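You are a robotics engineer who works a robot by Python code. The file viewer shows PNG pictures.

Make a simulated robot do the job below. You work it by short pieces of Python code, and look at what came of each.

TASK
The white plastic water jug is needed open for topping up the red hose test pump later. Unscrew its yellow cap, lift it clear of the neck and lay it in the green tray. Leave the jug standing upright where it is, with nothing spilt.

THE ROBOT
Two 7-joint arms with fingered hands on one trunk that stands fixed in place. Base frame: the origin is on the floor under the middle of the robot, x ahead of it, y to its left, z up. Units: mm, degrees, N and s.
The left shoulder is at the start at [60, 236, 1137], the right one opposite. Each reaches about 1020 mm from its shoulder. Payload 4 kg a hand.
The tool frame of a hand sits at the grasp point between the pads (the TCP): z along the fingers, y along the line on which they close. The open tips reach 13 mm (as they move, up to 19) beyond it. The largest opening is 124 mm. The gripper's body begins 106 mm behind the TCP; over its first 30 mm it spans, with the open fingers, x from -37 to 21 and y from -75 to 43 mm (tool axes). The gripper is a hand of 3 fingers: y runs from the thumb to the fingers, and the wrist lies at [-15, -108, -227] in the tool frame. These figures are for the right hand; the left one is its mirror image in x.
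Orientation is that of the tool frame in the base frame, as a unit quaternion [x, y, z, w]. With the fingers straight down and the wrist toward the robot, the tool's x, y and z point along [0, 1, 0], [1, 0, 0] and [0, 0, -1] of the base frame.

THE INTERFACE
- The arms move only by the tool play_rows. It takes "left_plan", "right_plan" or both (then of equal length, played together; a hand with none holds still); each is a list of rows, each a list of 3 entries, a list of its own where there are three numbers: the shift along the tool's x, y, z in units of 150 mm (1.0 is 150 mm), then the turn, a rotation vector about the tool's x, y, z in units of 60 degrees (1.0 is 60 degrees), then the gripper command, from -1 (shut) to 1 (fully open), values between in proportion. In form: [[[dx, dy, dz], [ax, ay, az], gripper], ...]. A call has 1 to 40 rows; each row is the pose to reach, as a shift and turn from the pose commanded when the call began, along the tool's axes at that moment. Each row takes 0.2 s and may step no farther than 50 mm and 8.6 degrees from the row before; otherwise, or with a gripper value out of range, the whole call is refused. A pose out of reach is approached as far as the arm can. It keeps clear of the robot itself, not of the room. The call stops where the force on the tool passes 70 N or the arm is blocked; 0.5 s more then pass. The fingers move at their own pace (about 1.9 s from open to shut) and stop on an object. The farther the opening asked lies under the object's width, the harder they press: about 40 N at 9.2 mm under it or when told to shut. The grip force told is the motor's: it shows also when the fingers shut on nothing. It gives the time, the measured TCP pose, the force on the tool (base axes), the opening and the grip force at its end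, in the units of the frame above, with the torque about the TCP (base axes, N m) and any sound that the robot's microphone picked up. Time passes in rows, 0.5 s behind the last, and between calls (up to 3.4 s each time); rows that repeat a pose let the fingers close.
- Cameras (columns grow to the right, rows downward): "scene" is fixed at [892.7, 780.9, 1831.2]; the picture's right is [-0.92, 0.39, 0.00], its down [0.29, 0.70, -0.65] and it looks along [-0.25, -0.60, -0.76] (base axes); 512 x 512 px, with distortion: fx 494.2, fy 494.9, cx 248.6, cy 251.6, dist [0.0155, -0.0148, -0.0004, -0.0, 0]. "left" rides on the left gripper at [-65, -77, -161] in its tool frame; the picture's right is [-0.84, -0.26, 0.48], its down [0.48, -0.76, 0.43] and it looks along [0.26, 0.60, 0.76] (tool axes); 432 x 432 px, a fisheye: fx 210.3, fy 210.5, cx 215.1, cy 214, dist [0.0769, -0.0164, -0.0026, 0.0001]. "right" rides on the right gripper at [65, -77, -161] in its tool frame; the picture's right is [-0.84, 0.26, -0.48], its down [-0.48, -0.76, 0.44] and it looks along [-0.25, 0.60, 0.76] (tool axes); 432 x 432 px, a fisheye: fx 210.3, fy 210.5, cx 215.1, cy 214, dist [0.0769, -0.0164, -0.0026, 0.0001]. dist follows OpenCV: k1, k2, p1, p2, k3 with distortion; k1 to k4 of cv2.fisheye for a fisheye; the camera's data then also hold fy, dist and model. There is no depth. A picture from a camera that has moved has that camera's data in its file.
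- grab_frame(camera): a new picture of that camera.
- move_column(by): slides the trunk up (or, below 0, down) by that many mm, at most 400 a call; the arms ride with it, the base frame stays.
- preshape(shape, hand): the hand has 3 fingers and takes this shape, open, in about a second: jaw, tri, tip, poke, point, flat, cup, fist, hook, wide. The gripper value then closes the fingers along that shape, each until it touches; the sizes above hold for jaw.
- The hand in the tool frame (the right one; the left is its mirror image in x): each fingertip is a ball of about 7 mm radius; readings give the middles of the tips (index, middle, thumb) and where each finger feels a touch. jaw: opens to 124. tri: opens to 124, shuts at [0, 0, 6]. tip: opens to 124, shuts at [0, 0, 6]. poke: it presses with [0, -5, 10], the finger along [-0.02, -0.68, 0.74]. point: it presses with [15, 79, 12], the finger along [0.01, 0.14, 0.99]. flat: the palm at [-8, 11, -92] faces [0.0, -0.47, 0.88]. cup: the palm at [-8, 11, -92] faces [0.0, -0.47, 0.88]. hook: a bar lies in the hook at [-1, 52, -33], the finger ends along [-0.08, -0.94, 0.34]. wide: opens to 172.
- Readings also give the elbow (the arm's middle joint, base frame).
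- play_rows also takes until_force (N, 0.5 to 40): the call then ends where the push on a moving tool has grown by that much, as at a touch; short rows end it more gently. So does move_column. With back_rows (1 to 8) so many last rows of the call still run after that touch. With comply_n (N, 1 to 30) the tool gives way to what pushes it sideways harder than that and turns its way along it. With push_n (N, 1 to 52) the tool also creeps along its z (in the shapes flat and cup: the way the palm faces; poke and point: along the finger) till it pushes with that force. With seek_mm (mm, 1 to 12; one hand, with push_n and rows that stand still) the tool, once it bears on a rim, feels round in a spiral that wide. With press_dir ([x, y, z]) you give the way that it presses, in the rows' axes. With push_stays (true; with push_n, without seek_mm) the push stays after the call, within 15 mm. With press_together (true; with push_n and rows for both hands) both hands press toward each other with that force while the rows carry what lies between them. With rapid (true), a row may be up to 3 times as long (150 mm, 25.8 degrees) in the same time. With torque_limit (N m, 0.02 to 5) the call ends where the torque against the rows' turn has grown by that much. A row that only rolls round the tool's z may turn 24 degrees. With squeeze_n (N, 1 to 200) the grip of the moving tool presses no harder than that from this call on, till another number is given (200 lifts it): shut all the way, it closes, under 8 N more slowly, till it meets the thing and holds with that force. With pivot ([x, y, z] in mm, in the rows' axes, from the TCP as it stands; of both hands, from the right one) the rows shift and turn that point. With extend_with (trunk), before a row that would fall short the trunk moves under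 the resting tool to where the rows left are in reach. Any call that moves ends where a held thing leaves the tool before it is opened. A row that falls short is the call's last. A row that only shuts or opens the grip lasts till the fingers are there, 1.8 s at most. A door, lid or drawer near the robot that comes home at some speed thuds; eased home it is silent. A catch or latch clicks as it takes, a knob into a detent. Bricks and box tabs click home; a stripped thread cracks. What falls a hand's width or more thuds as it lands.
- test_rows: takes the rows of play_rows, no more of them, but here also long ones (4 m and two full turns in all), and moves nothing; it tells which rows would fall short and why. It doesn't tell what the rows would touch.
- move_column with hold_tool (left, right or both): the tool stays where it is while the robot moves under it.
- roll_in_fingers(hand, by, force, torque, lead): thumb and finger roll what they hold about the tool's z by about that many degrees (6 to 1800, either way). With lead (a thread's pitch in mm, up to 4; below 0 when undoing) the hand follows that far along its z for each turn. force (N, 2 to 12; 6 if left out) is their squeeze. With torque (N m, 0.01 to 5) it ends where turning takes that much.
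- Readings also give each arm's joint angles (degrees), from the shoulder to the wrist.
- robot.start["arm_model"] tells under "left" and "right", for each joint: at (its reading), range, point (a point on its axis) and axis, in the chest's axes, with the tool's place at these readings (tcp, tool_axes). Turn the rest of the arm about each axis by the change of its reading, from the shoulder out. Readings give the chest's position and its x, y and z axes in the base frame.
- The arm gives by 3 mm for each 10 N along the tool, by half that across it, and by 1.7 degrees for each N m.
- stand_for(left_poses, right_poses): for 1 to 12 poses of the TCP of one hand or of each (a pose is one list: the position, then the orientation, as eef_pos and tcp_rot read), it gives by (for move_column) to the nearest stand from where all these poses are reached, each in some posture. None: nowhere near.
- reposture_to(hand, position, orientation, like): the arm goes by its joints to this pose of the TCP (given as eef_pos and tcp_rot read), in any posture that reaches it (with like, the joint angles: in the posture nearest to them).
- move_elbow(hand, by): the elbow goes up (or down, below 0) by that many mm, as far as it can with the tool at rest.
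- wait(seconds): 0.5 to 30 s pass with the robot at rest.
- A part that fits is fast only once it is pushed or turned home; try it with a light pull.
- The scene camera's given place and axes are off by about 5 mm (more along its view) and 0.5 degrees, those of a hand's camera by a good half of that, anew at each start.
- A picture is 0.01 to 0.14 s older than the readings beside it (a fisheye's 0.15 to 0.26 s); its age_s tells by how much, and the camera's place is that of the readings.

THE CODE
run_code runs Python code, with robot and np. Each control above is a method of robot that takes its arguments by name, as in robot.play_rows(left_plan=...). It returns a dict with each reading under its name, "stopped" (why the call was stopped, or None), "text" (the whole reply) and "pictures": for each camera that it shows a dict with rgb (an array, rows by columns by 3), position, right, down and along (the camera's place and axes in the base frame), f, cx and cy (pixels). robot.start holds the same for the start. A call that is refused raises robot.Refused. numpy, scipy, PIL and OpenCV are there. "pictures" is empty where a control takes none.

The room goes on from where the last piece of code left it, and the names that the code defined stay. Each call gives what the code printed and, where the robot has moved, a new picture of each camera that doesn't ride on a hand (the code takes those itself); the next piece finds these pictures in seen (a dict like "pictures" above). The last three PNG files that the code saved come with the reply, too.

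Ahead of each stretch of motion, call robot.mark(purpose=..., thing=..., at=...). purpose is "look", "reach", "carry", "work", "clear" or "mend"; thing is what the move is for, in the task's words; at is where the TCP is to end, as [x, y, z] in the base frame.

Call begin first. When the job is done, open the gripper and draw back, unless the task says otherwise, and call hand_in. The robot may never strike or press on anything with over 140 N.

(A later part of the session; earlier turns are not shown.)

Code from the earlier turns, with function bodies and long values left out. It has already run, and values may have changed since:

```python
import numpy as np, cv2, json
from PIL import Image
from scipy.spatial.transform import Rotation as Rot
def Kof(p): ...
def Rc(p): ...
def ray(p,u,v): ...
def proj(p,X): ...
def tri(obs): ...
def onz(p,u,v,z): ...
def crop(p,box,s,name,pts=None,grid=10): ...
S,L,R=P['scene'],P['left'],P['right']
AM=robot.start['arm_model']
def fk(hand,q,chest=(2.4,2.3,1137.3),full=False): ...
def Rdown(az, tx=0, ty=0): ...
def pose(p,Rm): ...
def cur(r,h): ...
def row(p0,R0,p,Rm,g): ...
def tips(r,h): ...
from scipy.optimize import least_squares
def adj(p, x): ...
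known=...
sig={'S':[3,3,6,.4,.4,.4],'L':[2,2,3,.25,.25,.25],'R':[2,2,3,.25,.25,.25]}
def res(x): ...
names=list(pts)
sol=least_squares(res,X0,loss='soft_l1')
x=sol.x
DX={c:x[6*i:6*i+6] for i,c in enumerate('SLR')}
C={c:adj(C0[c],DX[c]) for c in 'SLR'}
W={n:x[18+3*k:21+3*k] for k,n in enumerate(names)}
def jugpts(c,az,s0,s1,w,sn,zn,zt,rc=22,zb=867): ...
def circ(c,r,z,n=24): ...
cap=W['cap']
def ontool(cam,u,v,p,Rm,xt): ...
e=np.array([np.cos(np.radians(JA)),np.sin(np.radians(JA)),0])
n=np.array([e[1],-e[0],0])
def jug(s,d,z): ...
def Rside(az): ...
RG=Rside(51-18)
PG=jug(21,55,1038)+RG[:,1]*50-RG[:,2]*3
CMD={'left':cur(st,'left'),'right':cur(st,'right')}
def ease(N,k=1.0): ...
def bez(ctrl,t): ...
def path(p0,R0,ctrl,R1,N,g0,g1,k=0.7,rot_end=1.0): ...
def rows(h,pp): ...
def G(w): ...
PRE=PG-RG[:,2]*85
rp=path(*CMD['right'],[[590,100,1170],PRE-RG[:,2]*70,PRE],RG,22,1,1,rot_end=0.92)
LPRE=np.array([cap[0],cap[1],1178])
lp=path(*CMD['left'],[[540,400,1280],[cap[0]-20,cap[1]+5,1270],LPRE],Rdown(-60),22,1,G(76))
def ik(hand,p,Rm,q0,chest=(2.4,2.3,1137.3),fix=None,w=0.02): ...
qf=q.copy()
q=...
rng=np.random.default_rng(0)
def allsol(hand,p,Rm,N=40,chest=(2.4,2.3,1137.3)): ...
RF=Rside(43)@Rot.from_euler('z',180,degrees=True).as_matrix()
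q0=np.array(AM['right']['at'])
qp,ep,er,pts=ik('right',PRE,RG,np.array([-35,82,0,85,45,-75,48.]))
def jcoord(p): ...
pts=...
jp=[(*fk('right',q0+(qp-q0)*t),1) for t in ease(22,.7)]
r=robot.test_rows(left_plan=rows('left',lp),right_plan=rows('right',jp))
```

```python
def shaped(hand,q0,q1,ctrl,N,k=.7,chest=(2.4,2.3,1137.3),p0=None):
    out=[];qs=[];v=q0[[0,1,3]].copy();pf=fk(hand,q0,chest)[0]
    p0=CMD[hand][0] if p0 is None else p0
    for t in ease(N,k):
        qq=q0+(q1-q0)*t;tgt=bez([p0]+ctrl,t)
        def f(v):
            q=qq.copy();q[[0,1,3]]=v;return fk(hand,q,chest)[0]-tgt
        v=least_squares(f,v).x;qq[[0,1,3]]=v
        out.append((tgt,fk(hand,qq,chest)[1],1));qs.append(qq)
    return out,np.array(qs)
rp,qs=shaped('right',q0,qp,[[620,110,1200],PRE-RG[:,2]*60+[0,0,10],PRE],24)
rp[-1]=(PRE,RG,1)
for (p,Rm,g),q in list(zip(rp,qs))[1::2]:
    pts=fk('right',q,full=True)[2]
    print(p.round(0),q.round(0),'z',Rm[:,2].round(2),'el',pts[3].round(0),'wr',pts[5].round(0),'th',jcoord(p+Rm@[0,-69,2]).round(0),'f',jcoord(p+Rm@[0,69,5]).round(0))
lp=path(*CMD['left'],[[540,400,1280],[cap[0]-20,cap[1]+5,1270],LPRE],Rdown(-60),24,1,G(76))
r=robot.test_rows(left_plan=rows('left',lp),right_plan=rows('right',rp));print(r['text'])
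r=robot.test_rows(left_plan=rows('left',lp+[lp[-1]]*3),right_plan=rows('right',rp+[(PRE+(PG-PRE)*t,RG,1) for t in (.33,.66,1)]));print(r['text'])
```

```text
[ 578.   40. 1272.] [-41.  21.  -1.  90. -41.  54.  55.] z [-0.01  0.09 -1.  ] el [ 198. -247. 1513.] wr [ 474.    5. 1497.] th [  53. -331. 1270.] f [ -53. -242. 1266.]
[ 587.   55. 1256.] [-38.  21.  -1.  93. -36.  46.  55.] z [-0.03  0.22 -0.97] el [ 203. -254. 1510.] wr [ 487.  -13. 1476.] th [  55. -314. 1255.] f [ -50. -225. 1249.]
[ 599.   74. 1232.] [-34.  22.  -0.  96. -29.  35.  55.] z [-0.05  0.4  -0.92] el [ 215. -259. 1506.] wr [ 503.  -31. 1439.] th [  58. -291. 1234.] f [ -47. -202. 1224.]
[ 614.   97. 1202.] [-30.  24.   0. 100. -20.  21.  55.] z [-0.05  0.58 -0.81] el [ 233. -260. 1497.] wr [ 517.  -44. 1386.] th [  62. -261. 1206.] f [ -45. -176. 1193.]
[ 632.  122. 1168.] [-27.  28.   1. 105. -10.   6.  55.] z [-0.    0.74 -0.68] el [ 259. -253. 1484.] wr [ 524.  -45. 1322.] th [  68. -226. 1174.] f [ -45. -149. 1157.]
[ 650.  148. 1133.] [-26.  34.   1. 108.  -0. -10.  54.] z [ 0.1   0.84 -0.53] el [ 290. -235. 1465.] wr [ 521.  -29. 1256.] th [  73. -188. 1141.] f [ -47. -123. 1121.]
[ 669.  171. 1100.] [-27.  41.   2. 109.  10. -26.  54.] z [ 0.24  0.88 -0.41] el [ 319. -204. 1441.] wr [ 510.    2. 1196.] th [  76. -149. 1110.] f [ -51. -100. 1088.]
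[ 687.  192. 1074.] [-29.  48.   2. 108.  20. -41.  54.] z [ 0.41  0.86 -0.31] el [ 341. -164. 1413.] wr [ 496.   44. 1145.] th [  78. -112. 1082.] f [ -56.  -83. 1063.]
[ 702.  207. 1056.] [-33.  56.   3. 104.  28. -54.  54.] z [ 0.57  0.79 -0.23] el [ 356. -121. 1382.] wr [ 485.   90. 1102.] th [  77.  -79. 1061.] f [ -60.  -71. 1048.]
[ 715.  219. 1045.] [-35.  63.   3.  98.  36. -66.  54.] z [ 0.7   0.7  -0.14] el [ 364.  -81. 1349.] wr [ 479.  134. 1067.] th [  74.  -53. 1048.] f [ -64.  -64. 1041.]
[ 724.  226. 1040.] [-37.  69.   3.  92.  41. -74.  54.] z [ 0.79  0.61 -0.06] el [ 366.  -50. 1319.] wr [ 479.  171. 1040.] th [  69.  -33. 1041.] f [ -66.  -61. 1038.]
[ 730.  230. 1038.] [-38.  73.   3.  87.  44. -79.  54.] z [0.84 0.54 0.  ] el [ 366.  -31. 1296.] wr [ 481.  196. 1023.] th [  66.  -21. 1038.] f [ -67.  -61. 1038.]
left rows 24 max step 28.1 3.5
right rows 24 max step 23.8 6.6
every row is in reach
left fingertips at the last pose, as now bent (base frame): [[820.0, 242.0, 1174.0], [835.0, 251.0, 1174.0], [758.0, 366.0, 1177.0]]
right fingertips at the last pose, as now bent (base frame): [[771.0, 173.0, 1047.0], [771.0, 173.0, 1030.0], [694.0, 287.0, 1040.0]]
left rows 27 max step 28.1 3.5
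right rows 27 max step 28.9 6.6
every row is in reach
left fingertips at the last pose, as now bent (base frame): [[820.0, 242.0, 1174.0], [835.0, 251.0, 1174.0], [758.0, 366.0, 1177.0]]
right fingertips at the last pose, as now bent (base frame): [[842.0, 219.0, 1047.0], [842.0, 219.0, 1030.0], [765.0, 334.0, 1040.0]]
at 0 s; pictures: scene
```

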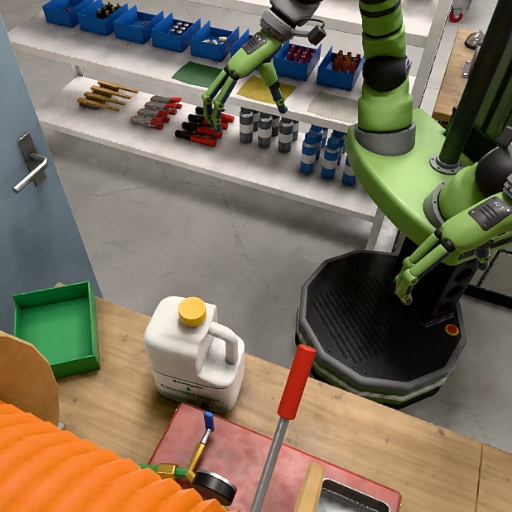

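```python
def play(left=None,right=None,**kw):
    a={}
    if left is not None: a['left_plan']=rows('left',left)
    if right is not None: a['right_plan']=rows('right',right)
    r=robot.play_rows(**a,**kw)
    for h,pp in(('left',left),('right',right)):
        if pp is not None: CMD[h]=(pp[-1][0],pp[-1][1]) if not r['stopped'] else cur(r,h)
    print(r['text'])
    return r
def look():
    return {k:adj(robot.grab_frame(camera=c)['pictures'][c],DX[k]) for k,c in(('S','scene'),('L','left'),('R','right'))}
robot.mark(purpose='reach',thing='white plastic water jug and its yellow cap',at=[float(v) for v in PRE])
r=play(lp,rp)
V1=look()
J=np.vstack([jugpts(cap,141,-81,83,57,21,1008,1070,rc=30),circ(cap,23,cap[2]),circ(cap,23,cap[2]-21)])
crop(V1['S'],(110,200,330,430),4,'a.png',np.vstack([tips(r,'left'),tips(r,'right'),circ(cap,23,cap[2])]),grid=20)
crop(V1['L'],(0,0,432,432),2,'b.png',np.vstack([J,tips(r,'left')]),grid=20)
crop(V1['R'],(0,0,432,432),2,'c.png',np.vstack([J,tips(r,'right')]),grid=20)
```

```text
left rows 24 max step 28.1 3.5
right rows 24 max step 23.8 6.6
clock: 6.4
left_eef_pos: [792.3, 305.6, 1179.4]
left_tcp_rot: [0.967, 0.256, -0.001, -0.001]
left_contact_force: [0.1, 0.4, 0.1]
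left_moment: [0.01, 0.04, 0.01]
left_grip_width: 76.5
left_finger_force: 0.1
left_shape: jaw
left_fingertips: [[-7.5, 45.6, 5.2], [9.0, 45.1, 5.7], [-0.6, -44.9, 5.2]]
left_joint angles: [7.2, 49.7, 6.0, 33.0, 9.2, 80.7, -67.7]
left_elbow: [385.4, 346.3, 1335.5]
right_eef_pos: [729.2, 228.8, 1039.7]
right_tcp_rot: [0.68, 0.201, 0.676, -0.202]
right_contact_force: [-0.5, 0.4, 0.5]
right_moment: [-0.02, 0.01, -0.03]
right_grip_width: 123.8
right_finger_force: 0.0
right_shape: jaw
right_fingertips: [[7.8, 68.7, 4.2], [-9.1, 68.6, 5.8], [-0.6, -68.6, 2.6]]
right_joint angles: [-53.3, 73.7, -16.5, 87.8, 56.2, -67.4, 63.6]
right_elbow: [303.6, 31.0, 1313.9]
left joints allow a turn about the tool's z of: [0.0, -150.0]
right joints allow a turn about the tool's z of: [360.0, -250.0]
trunk travel left (down, up): [-500.0, 90.0]
chest position: [2.2, 1.1, 1136.5]
chest axes: [[1.0, 0.0, -0.0027], [0.0, 1.0, -0.0015], [0.0027, 0.0015, 1.0]]
at 6 s; pictures: scene, a.png, b.png, c.png
```

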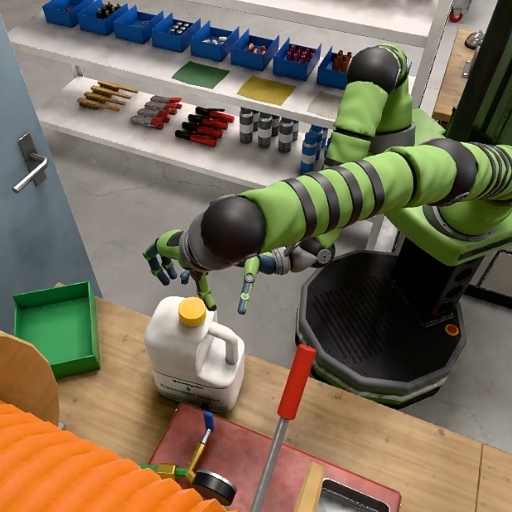

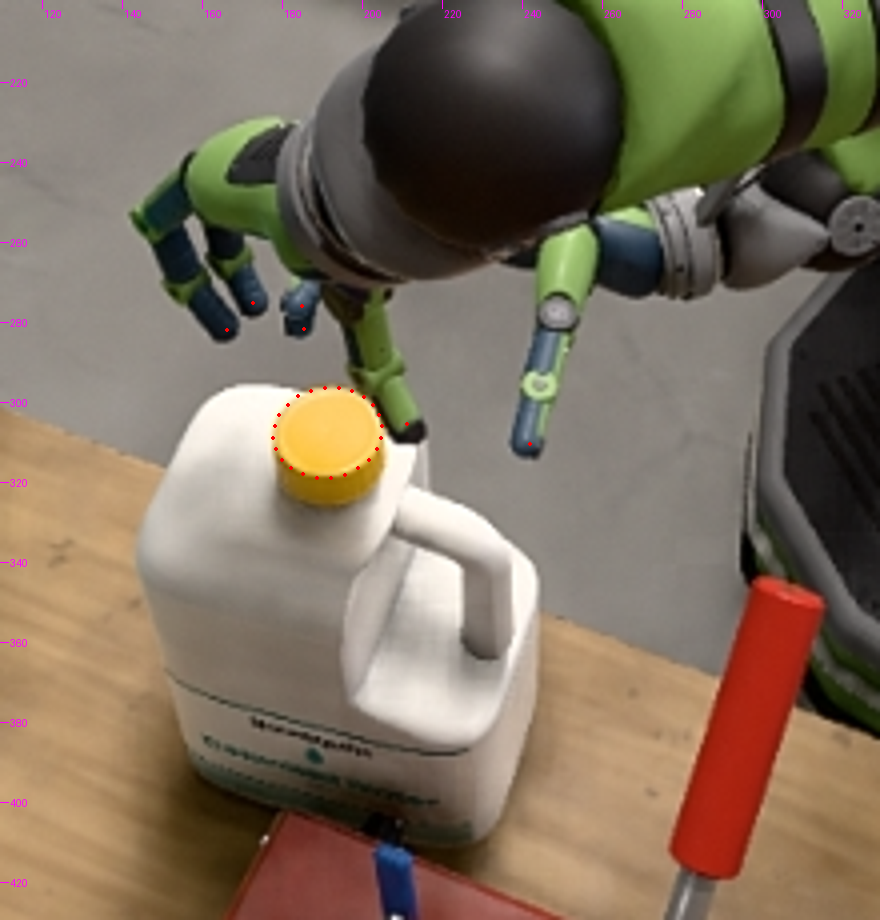

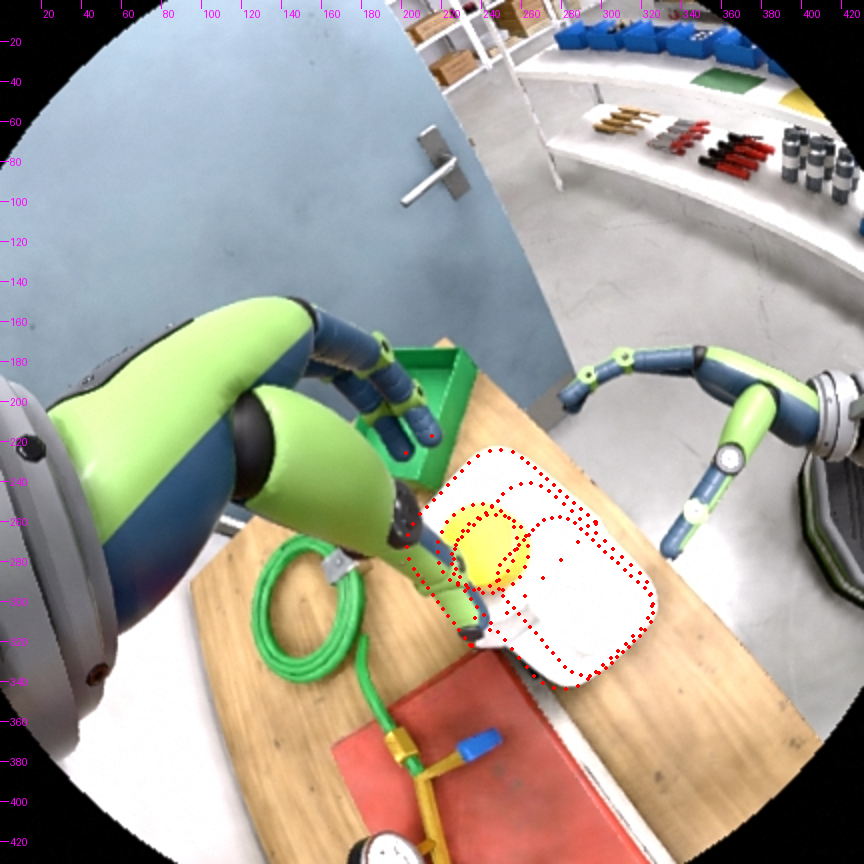

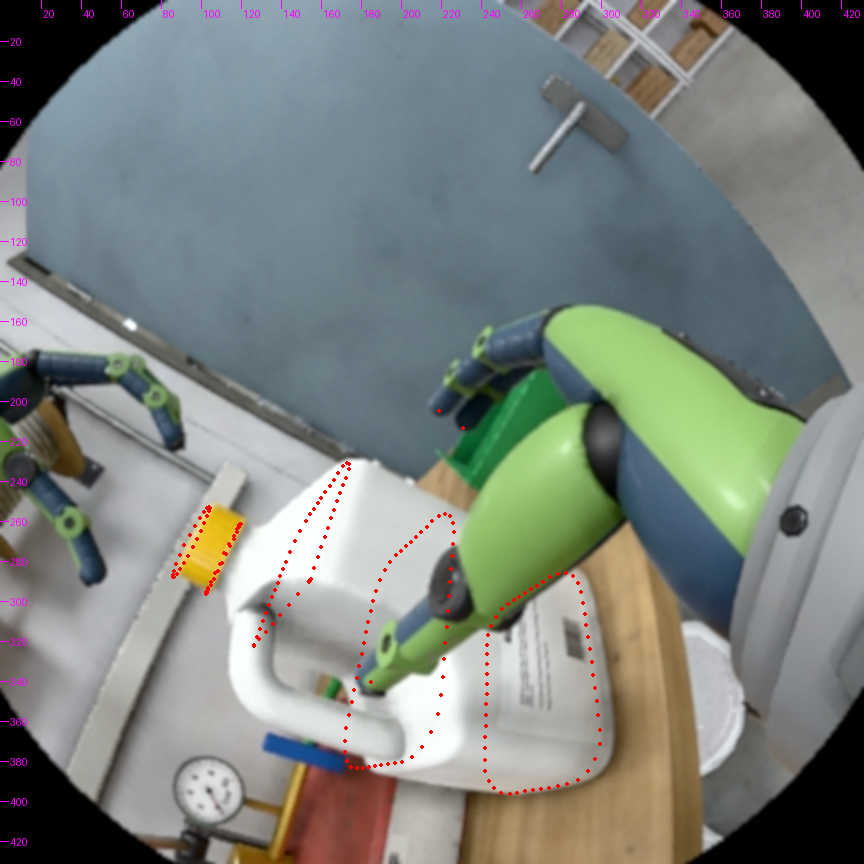

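```python
r1=r
CC=np.vstack([circ(cap,23,cap[2]),circ(cap,23,cap[2]-21)])
crop(V1['L'],(195,220,305,330),8,'a.png',CC)
NW=np.array([jug(21,d,z) for d in (0,) for z in range(1000,1075,8)]+[jug(21,d,1003) for d in range(0,60,8)]+[jug(68+10.5*np.cos(t),57+10.5*np.sin(t),1038) for t in np.linspace(0,6.28,12)])
crop(V1['R'],(70,220,230,390),6,'b.png',np.vstack([CC,NW]))
crop(V1['L'],(160,160,260,260),8,'c.png',np.array([W[k] for k in ('t_nr','t_nl','t_nlb','bench','t_fr')]))
```

```text
at 6 s; pictures: a.png, b.png, c.png
```

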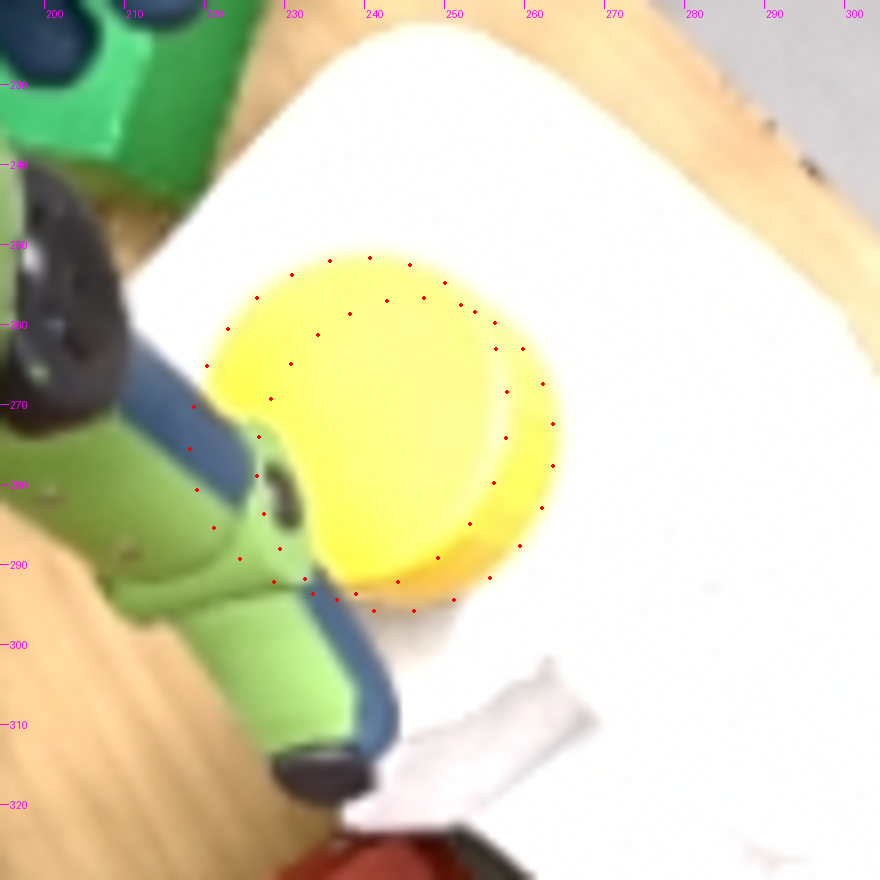

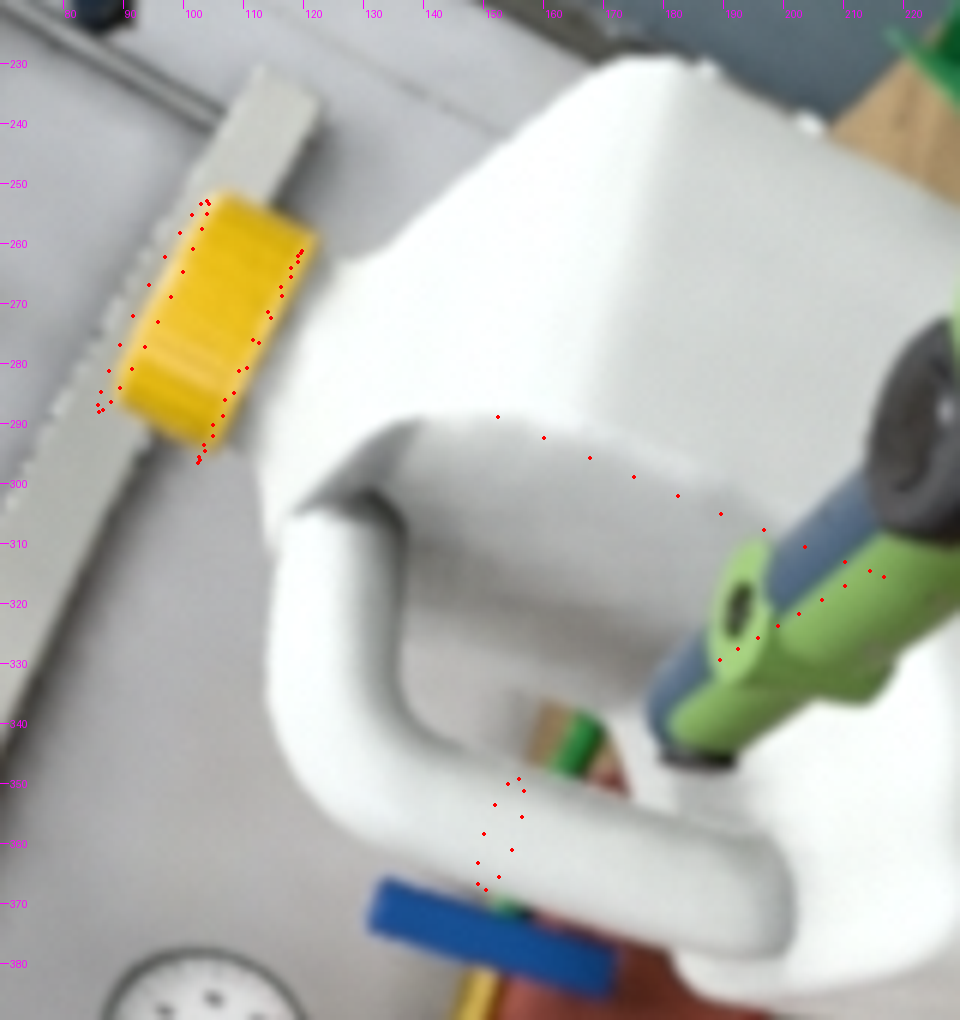

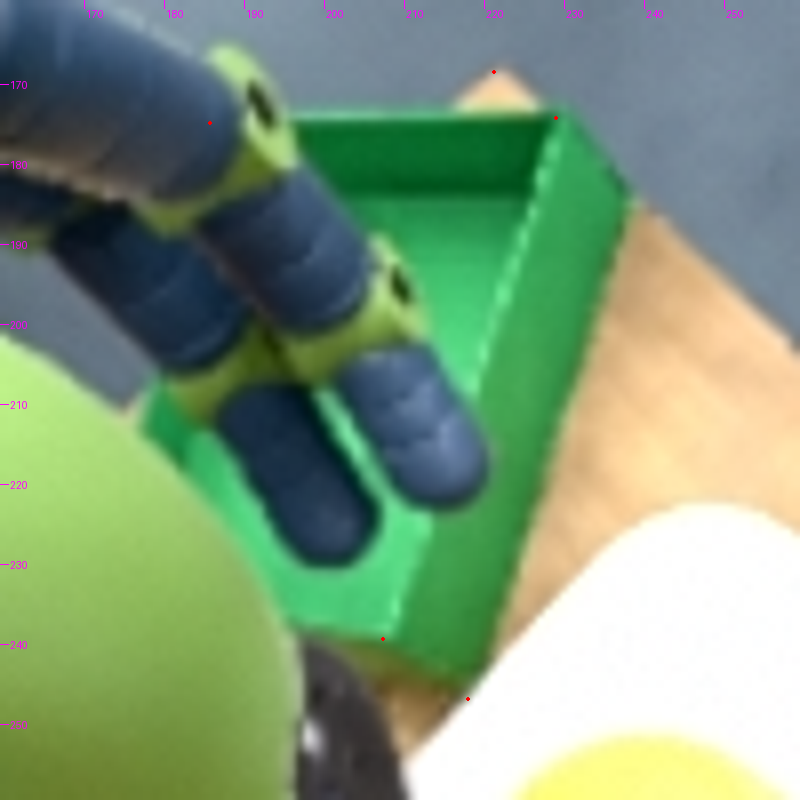

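```python
RAW={'S':S,'L':L,'R':R,'L1':robot.grab_frame(camera='left')['pictures']['left'],'R1':robot.grab_frame(camera='right')['pictures']['right']}
print(proj(V1['L'],cap),proj(V1['R'],cap))
cl=proj(V1['L'],cap)[0]+[0.7,-0.5]
pts['cap']=pts['cap'][:3]+[('L1',*cl,.5),('R1',97,268.3,.6)]
pts['t_nr']=pts['t_nr'][:3]+[('L1',229.5,173,.7)]
pts['t_nl']=pts['t_nl'][:2]+[('L1',208.3,238.8,.7)]
pts['bench']=pts['bench'][:3]+[('L1',222,167.5,.7)]
pts['blue']=pts['blue'][:3]+[('R1',133.5,370,1)]
pts['gauge']=pts['gauge'][:2]+[('R1',103.5,395.5,1)]
pts['pumpc']=pts['pumpc'][:2]+[('L1',243,323,1.5)]
pts['pumpc2']=pts['pumpc2'][:2]+[('L1',166,373,1)]
known=known[:4]+[('S',tips(r1,'left')[0],172.3,274.5,1.),('S',tips(r1,'left')[1],165.5,281,1.),('S',tips(r1,'right')[2],241,310,1.)]
names=[k for k in pts if k not in('pumpc3',)]
def res2(x):
    Cc={c:adj(RAW[c],x[6*'SLR'.index(c[0]):][:6]) for c in RAW}
    rr=[x[:18]/np.concatenate([sig[c] for c in 'SLR'])]
    for k,nm in enumerate(names):
        for c,u,v,s in pts[nm]: rr.append((proj(Cc[c],x[18+3*k:21+3*k])[0]-[u,v])/s)
    for c,X,u,v,s in known: rr.append((proj(Cc[c],X)[0]-[u,v])/s)
    return np.concatenate(rr)
sol=least_squares(res2,np.concatenate([np.concatenate([DX[c] for c in 'SLR'])]+[W[k] for k in names]),loss='soft_l1');x=sol.x
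print(x[:18].reshape(3,6).round(2),sol.cost)
DX={c:x[6*i:6*i+6] for i,c in enumerate('SLR')};C={c:adj(RAW[c],DX[c[0]]) for c in RAW}
for k,nm in enumerate(names):
    W[nm]=x[18+3*k:21+3*k];print(nm,W[nm].round(1),[(proj(C[c],W[nm])[0]-[u,v]).round(1).tolist() for c,u,v,s in pts[nm]])
cap=W['cap']
J=np.vstack([jugpts(cap,141,-81,83,57,21,1008,1066,rc=30),circ(cap,22.5,cap[2]),circ(cap,22.5,cap[2]-21)])
NW=np.array([jug(21,d,z) for d in (0,) for z in range(1000,1075,8)]+[jug(68+10.5*np.cos(t),57+10.5*np.sin(t),1038) for t in np.linspace(0,6.28,12)])
crop(C['R1'],(70,210,320,410),4,'b.png',np.vstack([J,NW]))
crop(C['L1'],(190,210,340,360),6,'a.png',J)
crop(C['S'],(130,280,270,430),7,'c.png',np.vstack([J,NW]))
```

```text
[[237.36935169 272.30993531]] [[ 95.13146724 270.41853207]]
Traceback (most recent call last):
  File "code18", line 5, in <module>
    pts['cap']=pts['cap'][:3]+[('L1',*cl,.5),('R1',97,268.3,.6)]
               ~~~^^^^^^^
IndexError: only integers, slices (`:`), ellipsis (`...`), numpy.newaxis (`None`) and integer or boolean arrays are valid indices
at 6 s; pictures: none, as the robot has not moved
```

```python
OBS={
'cap':[('S',191.5,307.5,.5),('L',272.8,108,.5),('R',90.5,117.5,.5),('L1',*cl,.5),('R1',97,268.3,.6)],
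'hbase':[('S',231,360,1),('L',283,167.5,1.5),('R',61,166.5,1.5)],
'hknee':[('S',231.5,337,2),('L',275.5,146,2),('R',59,145,2)],
'blue':[('L',235,159.5,.7),('S',208,413,.7),('R',52.5,119.5,.7),('R1',133.5,370,1)],
'pumpc':[('L',264,159,.7),('S',181.5,402,.7),('L1',243,323,1.5)],
'pumpc2':[('L',208,156,.7),('R',75.5,100,.7),('L1',166,373,1)],
't_nr':[('S',88,281,.7),('L',337.5,96.5,.7),('R',197,187,.7),('L1',229.5,173,.7)],
't_fr':[('S',12,295,.7),('L',317,78.5,.7),('R',216,162,.7)],
't_nl':[('S',93.5,355,.7),('R',151.5,153.5,.7),('L1',208.3,238.8,.7)],
't_nlb':[('S',99.5,368.5,.7),('R',146.5,164,.7)],
't_fl':[('L',276,96.5,1),('R',174.5,132,1)],
'bench':[('S',58.5,281.5,.7),('L',342,93,.7),('R',213.5,192.5,.7),('L1',222,167.5,.7)],
'lever':[('S',307,348,.7),('L',190.3,150.2,.5)],
'gauge':[('L',197.3,170,.7),('R',32.3,94.3,.7),('R1',103.5,395.5,1)],
'nut':[('L',224,162,1),('R',65.5,115,1),('S',167,470,1)],
}
known=known[:4]+[('S',tips(r1,'left')[0],172.3,274.5,1.),('S',tips(r1,'left')[1],165.5,281,1.),('S',tips(r1,'right')[2],241,310,1.)]
names=list(OBS)
def res2(x):
    Cc={c:adj(RAW[c],x[6*'SLR'.index(c[0]):][:6]) for c in RAW}
    rr=[x[:18]/np.concatenate([sig[c] for c in 'SLR'])]
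    for k,nm in enumerate(names):
        for c,u,v,s in OBS[nm]: rr.append((proj(Cc[c],x[18+3*k:21+3*k])[0]-[u,v])/s)
    for c,X,u,v,s in known: rr.append((proj(Cc[c],X)[0]-[u,v])/s)
    return np.concatenate(rr)
sol=least_squares(res2,np.concatenate([np.concatenate([DX[c] for c in 'SLR'])]+[W[k] for k in names]),loss='soft_l1');x=sol.x
print(x[:18].reshape(3,6).round(2),sol.cost)
DX={c:x[6*i:6*i+6] for i,c in enumerate('SLR')};C={c:adj(RAW[c],DX[c[0]]) for c in RAW}
for k,nm in enumerate(names):
    W[nm]=x[18+3*k:21+3*k];print(nm,W[nm].round(1),[(proj(C[c],W[nm])[0]-[u,v]).round(1).tolist() for c,u,v,s in OBS[nm]])
cap=W['cap']
J=np.vstack([jugpts(cap,141,-81,83,57,21,1008,1066,rc=30),circ(cap,22.5,cap[2]),circ(cap,22.5,cap[2]-21)])
NW=np.array([jug(21,d,z) for d in (0,) for z in range(1000,1075,8)]+[jug(68+10.5*np.cos(t),57+10.5*np.sin(t),1038) for t in np.linspace(0,6.28,12)])
crop(C['R1'],(70,210,320,410),4,'b.png',np.vstack([J,NW]))
crop(C['L1'],(190,210,340,360),6,'a.png',J)
crop(C['S'],(130,280,270,430),7,'c.png',np.vstack([J,NW]))
```

```text
[[-0.49 -0.93  1.02  0.    0.36 -0.55]
 [ 0.61  1.83  0.78 -0.55  0.14 -0.04]
 [ 0.14  1.71 -1.4  -0.18 -0.02  0.06]] 11.171437046080925
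cap [ 793.   307.3 1130.2] [[-0.0, -0.1], [0.1, 0.1], [0.1, -0.8], [0.1, -0.1], [0.1, 0.4]]
hbase [740.6 351.5 985.8] [[0.0, -0.1], [-0.3, 0.8], [0.5, -0.3]]
hknee [ 738.7  349.4 1066.7] [[-0.6, -0.6], [0.2, 1.9], [-0.1, -0.7]]
blue [ 819.2  449.7 1026.9] [[0.3, -0.0], [0.0, 0.2], [0.3, 0.1], [-0.5, 0.1]]
pumpc [850.  374.7 939.1] [[-0.1, -0.3], [0.1, 0.2], [0.7, -0.7]]
pumpc2 [1011.4  537.3  937.6] [[0.7, -0.0], [-0.2, 0.3], [-1.4, 0.4]]
t_nr [959.2   8.  920.9] [[0.2, 0.0], [-0.1, -0.4], [0.4, 0.2], [-0.1, 0.5]]
t_fr [1123.9  -18.2  918. ] [[0.1, 0.2], [0.1, -0.4], [0.1, 0.0]]
t_nl [985.8 198.7 916.8] [[-0.2, -0.1], [-0.9, 0.2], [-0.1, -0.1]]
t_nlb [985.9 199.8 859.7] [[-0.1, -0.1], [-0.2, 0.1]]
t_fl [1143.5  178.5  920.4] [[-0.0, -0.0], [-0.0, 0.0]]
bench [1030.1  -67.7  862.1] [[0.1, -0.1], [-0.0, 0.1], [0.2, 0.1], [-0.3, 0.3]]
lever [ 680.6  495.9 1227.1] [[-0.3, -0.3], [-0.1, 0.2]]
gauge [ 844.6  559.8 1045.4] [[0.0, 0.5], [-0.1, 0.1], [-0.1, -0.9]]
nut [909.3 489.3 962.1] [[0.4, -0.5], [-0.2, 0.0], [0.1, 0.2]]
at 6 s; pictures: b.png, a.png, c.png
```

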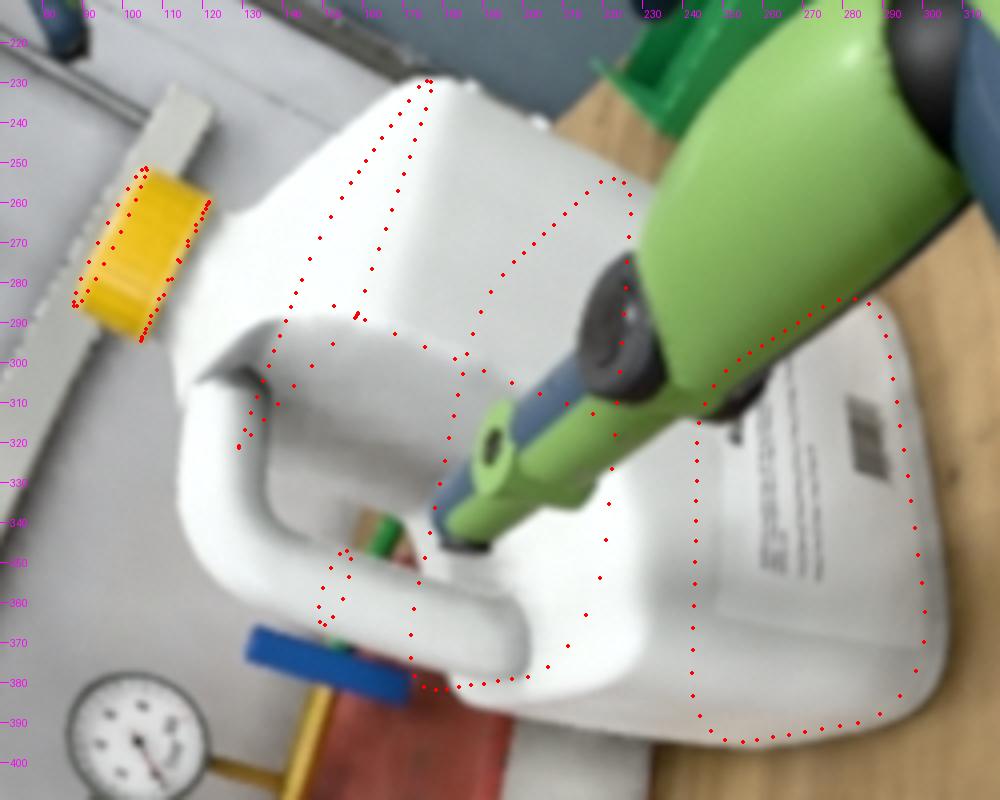

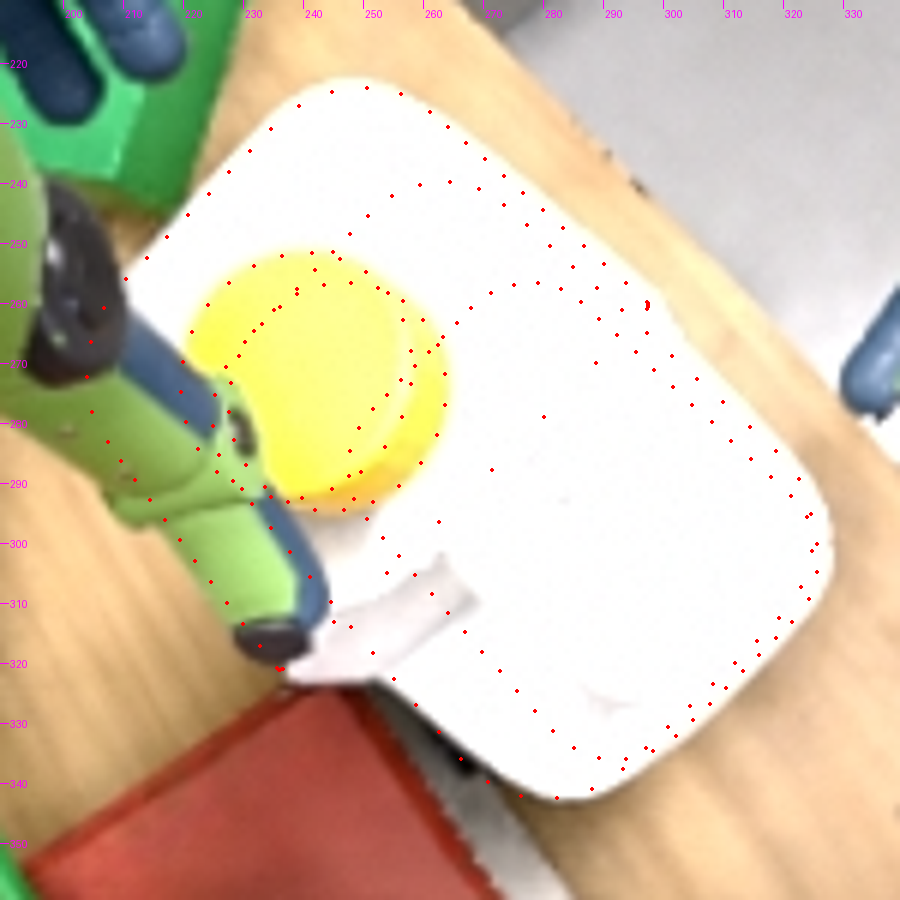

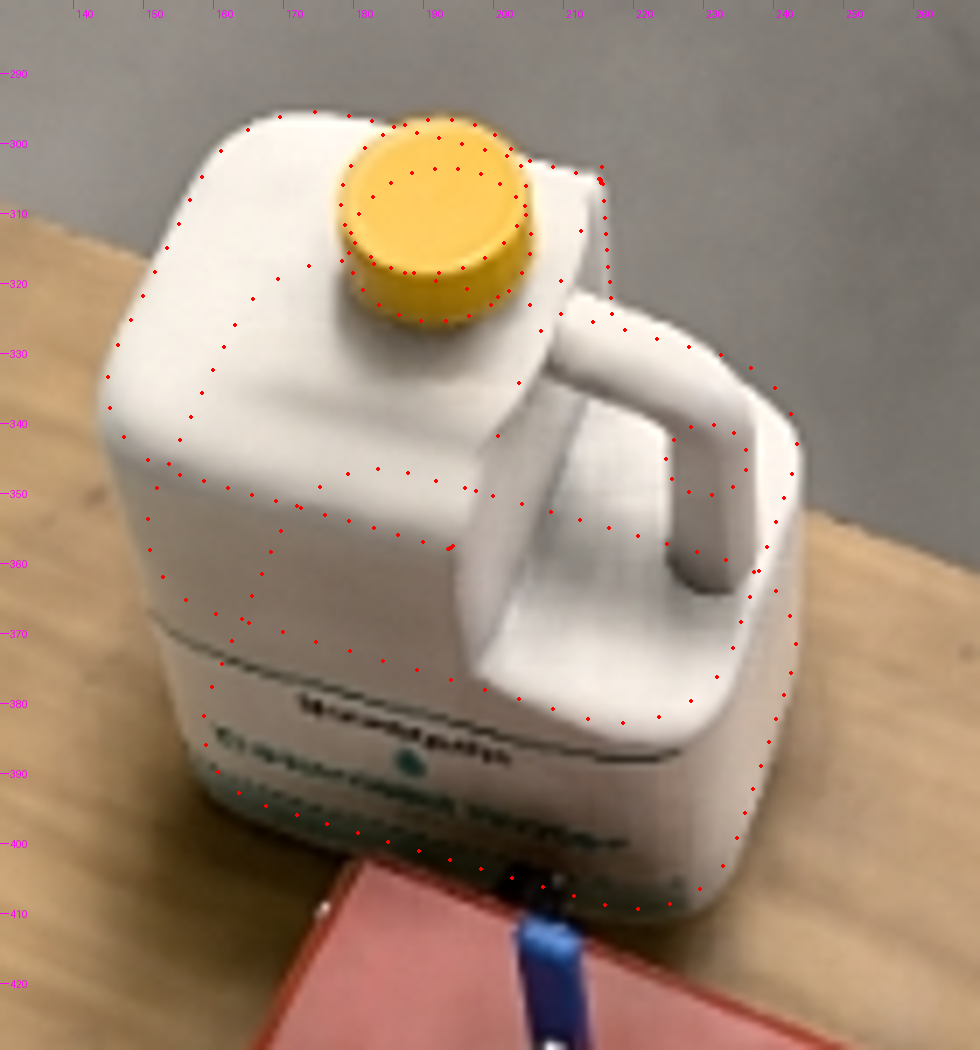

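```python
import matplotlib
```

```text
Traceback (most recent call last):
  File "code20", line 2, in <module>
    import matplotlib
ModuleNotFoundError: No module named 'matplotlib'
at 6 s; pictures: none, as the robot has not moved
```

```python
from PIL import ImageDraw
def planeview(cam,o,ax,ay,xr,yr,s):
    xs=np.arange(xr[0],xr[1],1/s);ys=np.arange(yr[0],yr[1],1/s);X,Y=np.meshgrid(xs,ys)
    uv=proj(cam,o+X.reshape(-1,1)*ax+Y.reshape(-1,1)*ay).reshape(*X.shape,2).astype(np.float32)
    return Image.fromarray(cv2.remap(cam['rgb'],uv[...,0],uv[...,1],cv2.INTER_CUBIC))
pm,Rm_=cur(r1,'right')
im=planeview(C['L1'],pm,Rm_[:,1],Rm_[:,2],(-110,110),(-160,80),4);d=ImageDraw.Draw(im)
PG=jug(20,55,1031)+RG[:,1]*52-RG[:,2]*3
sec=[jug(20,dd,0) for dd in range(0,116,3)]+[jug(s,-1,0) for s in range(-53,21,3)]+[jug(-53-30*np.sin(t),29-30*np.cos(t),0) for t in np.linspace(0,np.pi/2,16)]+[jug(-83,dd,0) for dd in range(29,86,3)]+[jug(68+10.5*np.cos(t),57+10.5*np.sin(t),0) for t in np.linspace(0,6.28,20)]
for q in sec:
    t=RG.T@(q-PG);X=(t[1]+110)*4;Y=(t[2]+160)*4;d.ellipse([X-2,Y-2,X+2,Y+2],fill=(255,0,0))
for t in r1['right_fingertips']:
    X=(t[1]+110)*4;Y=(t[2]+160)*4;d.ellipse([X-28,Y-28,X+28,Y+28],outline=(255,255,0))
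im.save('a.png');print(PG)
```

```text
[ 802.01869297  273.06743903 1031.        ]
at 6 s; pictures: a.png
```

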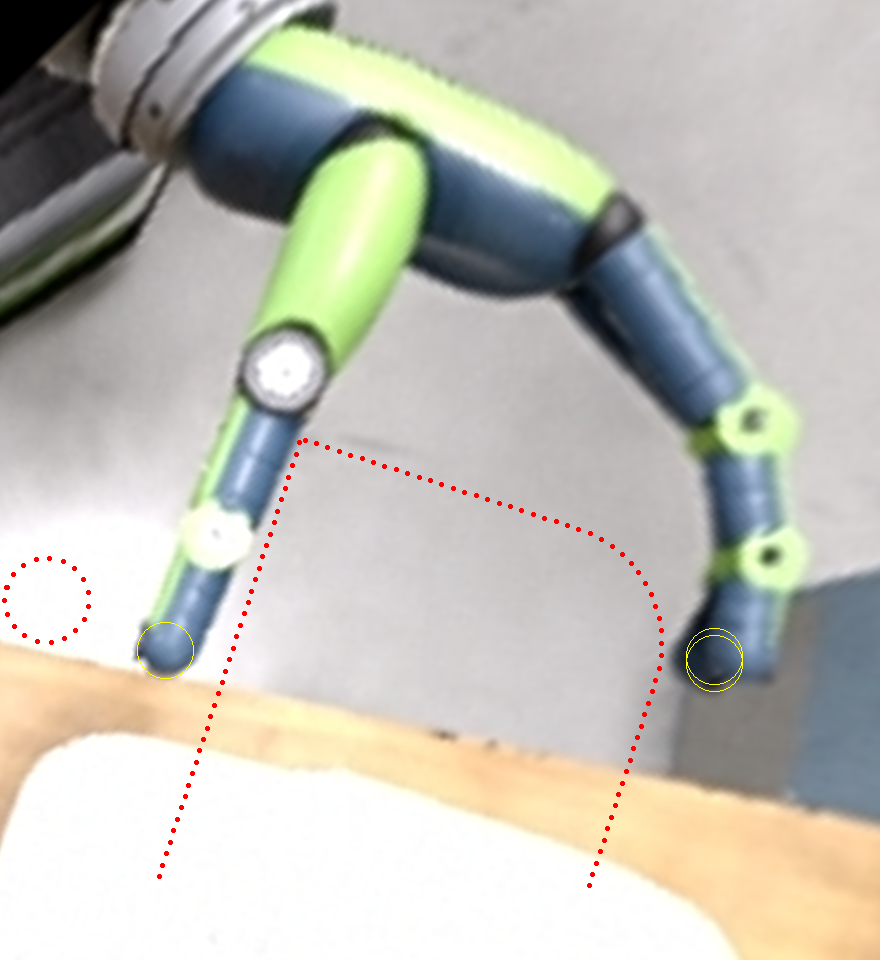

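```python
CMD['left']=(cur(r1,'left')[0],Rdown(-60));CMD['right']=(cur(r1,'right')[0],RG)
PG=jug(20,55,1031)+RG[:,1]*51-RG[:,2]*3
CG=np.array([cap[0],cap[1],1128.])
rp=path(*CMD['right'],[PG-RG[:,2]*68,PG-RG[:,2]*40,PG],RG,10,1,1,k=.4)
lp=path(*CMD['left'],[CG+[0,0,30],CG],Rdown(-60),10,G(76),G(62),k=.4)
robot.mark(purpose='reach',thing='white plastic water jug and its yellow cap',at=[float(v) for v in PG])
r=play(lp,rp,until_force=10)
if not r['stopped']:
    robot.mark(purpose='work',thing='hold the white plastic water jug',at=[float(v) for v in PG])
    r=play(right=[(PG,RG,-1)],squeeze_n=30)
V=look()
crop(V['S'],(110,200,330,430),4,'a.png',np.vstack([tips(r,'left'),tips(r,'right'),circ(cap,22.5,cap[2])]),grid=20)
crop(V['L'],(150,150,400,400),4,'b.png',np.vstack([circ(cap,22.5,cap[2]),tips(r,'left')]),grid=20)
crop(V['R'],(0,130,300,430),3,'c.png',np.vstack([circ(cap,22.5,cap[2]),tips(r,'right'),tips(r,'left')]),grid=20)
```

```text
left rows 10 max step 6.4 0.0
right rows 10 max step 11.3 0.0
clock: 10.4
left_eef_pos: [792.4, 308.1, 1128.4]
left_tcp_rot: [0.967, 0.256, -0.001, -0.001]
left_contact_force: [0.1, 0.8, 0.0]
left_moment: [0.03, 0.03, -0.02]
left_grip_width: 61.2
left_finger_force: 0.1
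left_shape: jaw
left_fingertips: [[-8.1, 37.3, 4.3], [8.6, 37.6, 4.8], [0.1, -39.0, 5.9]]
left_joint angles: [9.4, 48.1, 6.5, 43.3, 9.7, 72.6, -70.9]
left_elbow: [377.2, 362.5, 1340.3]
right_eef_pos: [800.5, 272.8, 1031.8]
right_tcp_rot: [0.68, 0.201, 0.676, -0.202]
right_contact_force: [-2.0, 0.0, -0.7]
right_moment: [-0.01, 0.01, 0.04]
right_grip_width: 124.2
right_finger_force: 0.2
right_shape: jaw
right_fingertips: [[7.8, 68.7, 4.2], [-9.1, 68.6, 5.8], [0.6, -70.4, 0.9]]
right_touch: [-, -, [1.7, -50.7, -25.2]]
right_joint angles: [-48.7, 83.2, -16.3, 65.0, 59.8, -59.8, 52.5]
right_elbow: [329.7, 34.6, 1248.5]
left joints allow a turn about the tool's z of: [10.0, -160.0]
right joints allow a turn about the tool's z of: [200.0, -330.0]
trunk travel left (down, up): [-500.0, 90.0]
chest position: [2.2, 1.3, 1136.0]
chest axes: [[1.0, 0.0001, -0.0027], [-0.0001, 1.0, -0.0017], [0.0027, 0.0017, 1.0]]
right rows 1 max step 0 0.0
clock: 11.6
left_eef_pos: [792.3, 308.0, 1128.2]
left_tcp_rot: [0.967, 0.256, -0.001, -0.001]
left_contact_force: [0.6, -0.3, 0.2]
left_mean force: [-0.12, -0.12, 0.08]
left_moment: [-0.02, 0.01, 0.0]
left_grip_width: 61.2
left_finger_force: 0.1
left_shape: jaw
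left_fingertips: [[-8.1, 37.3, 4.3], [8.6, 37.6, 4.8], [0.1, -39.0, 5.9]]
left_joint angles: [9.4, 48.2, 6.5, 43.2, 9.7, 72.6, -70.9]
left_elbow: [378.0, 360.1, 1339.7]
right_eef_pos: [799.1, 273.5, 1031.1]
right_tcp_rot: [0.679, 0.202, 0.676, -0.202]
right_contact_force: [-3.4, -0.6, -0.8]
right_mean force: [-1.7, -0.11, -0.36]
right_moment: [0.04, 0.07, 0.17]
right_grip_width: 110.5
right_finger_force: 30.4
right_shape: jaw
right_fingertips: [[8.2, 61.0, 5.1], [-9.1, 61.1, 5.1], [-0.5, -62.9, 3.7]]
right_touch: [[8.4, 58.0, 2.6], [-9.3, 58.3, 4.1], [2.0, -48.4, -23.9]]
right_joint angles: [-48.8, 83.1, -16.3, 65.1, 59.6, -59.7, 52.6]
right_elbow: [332.5, 35.9, 1245.1]
right joints allow a turn about the tool's z of: [200.0, -330.0]
trunk travel left (down, up): [-500.0, 90.0]
chest position: [2.1, 1.3, 1136.0]
chest axes: [[1.0, 0.0001, -0.0025], [-0.0001, 1.0, -0.0016], [0.0025, 0.0016, 1.0]]
at 12 s; pictures: scene, a.png, b.png, c.png
```

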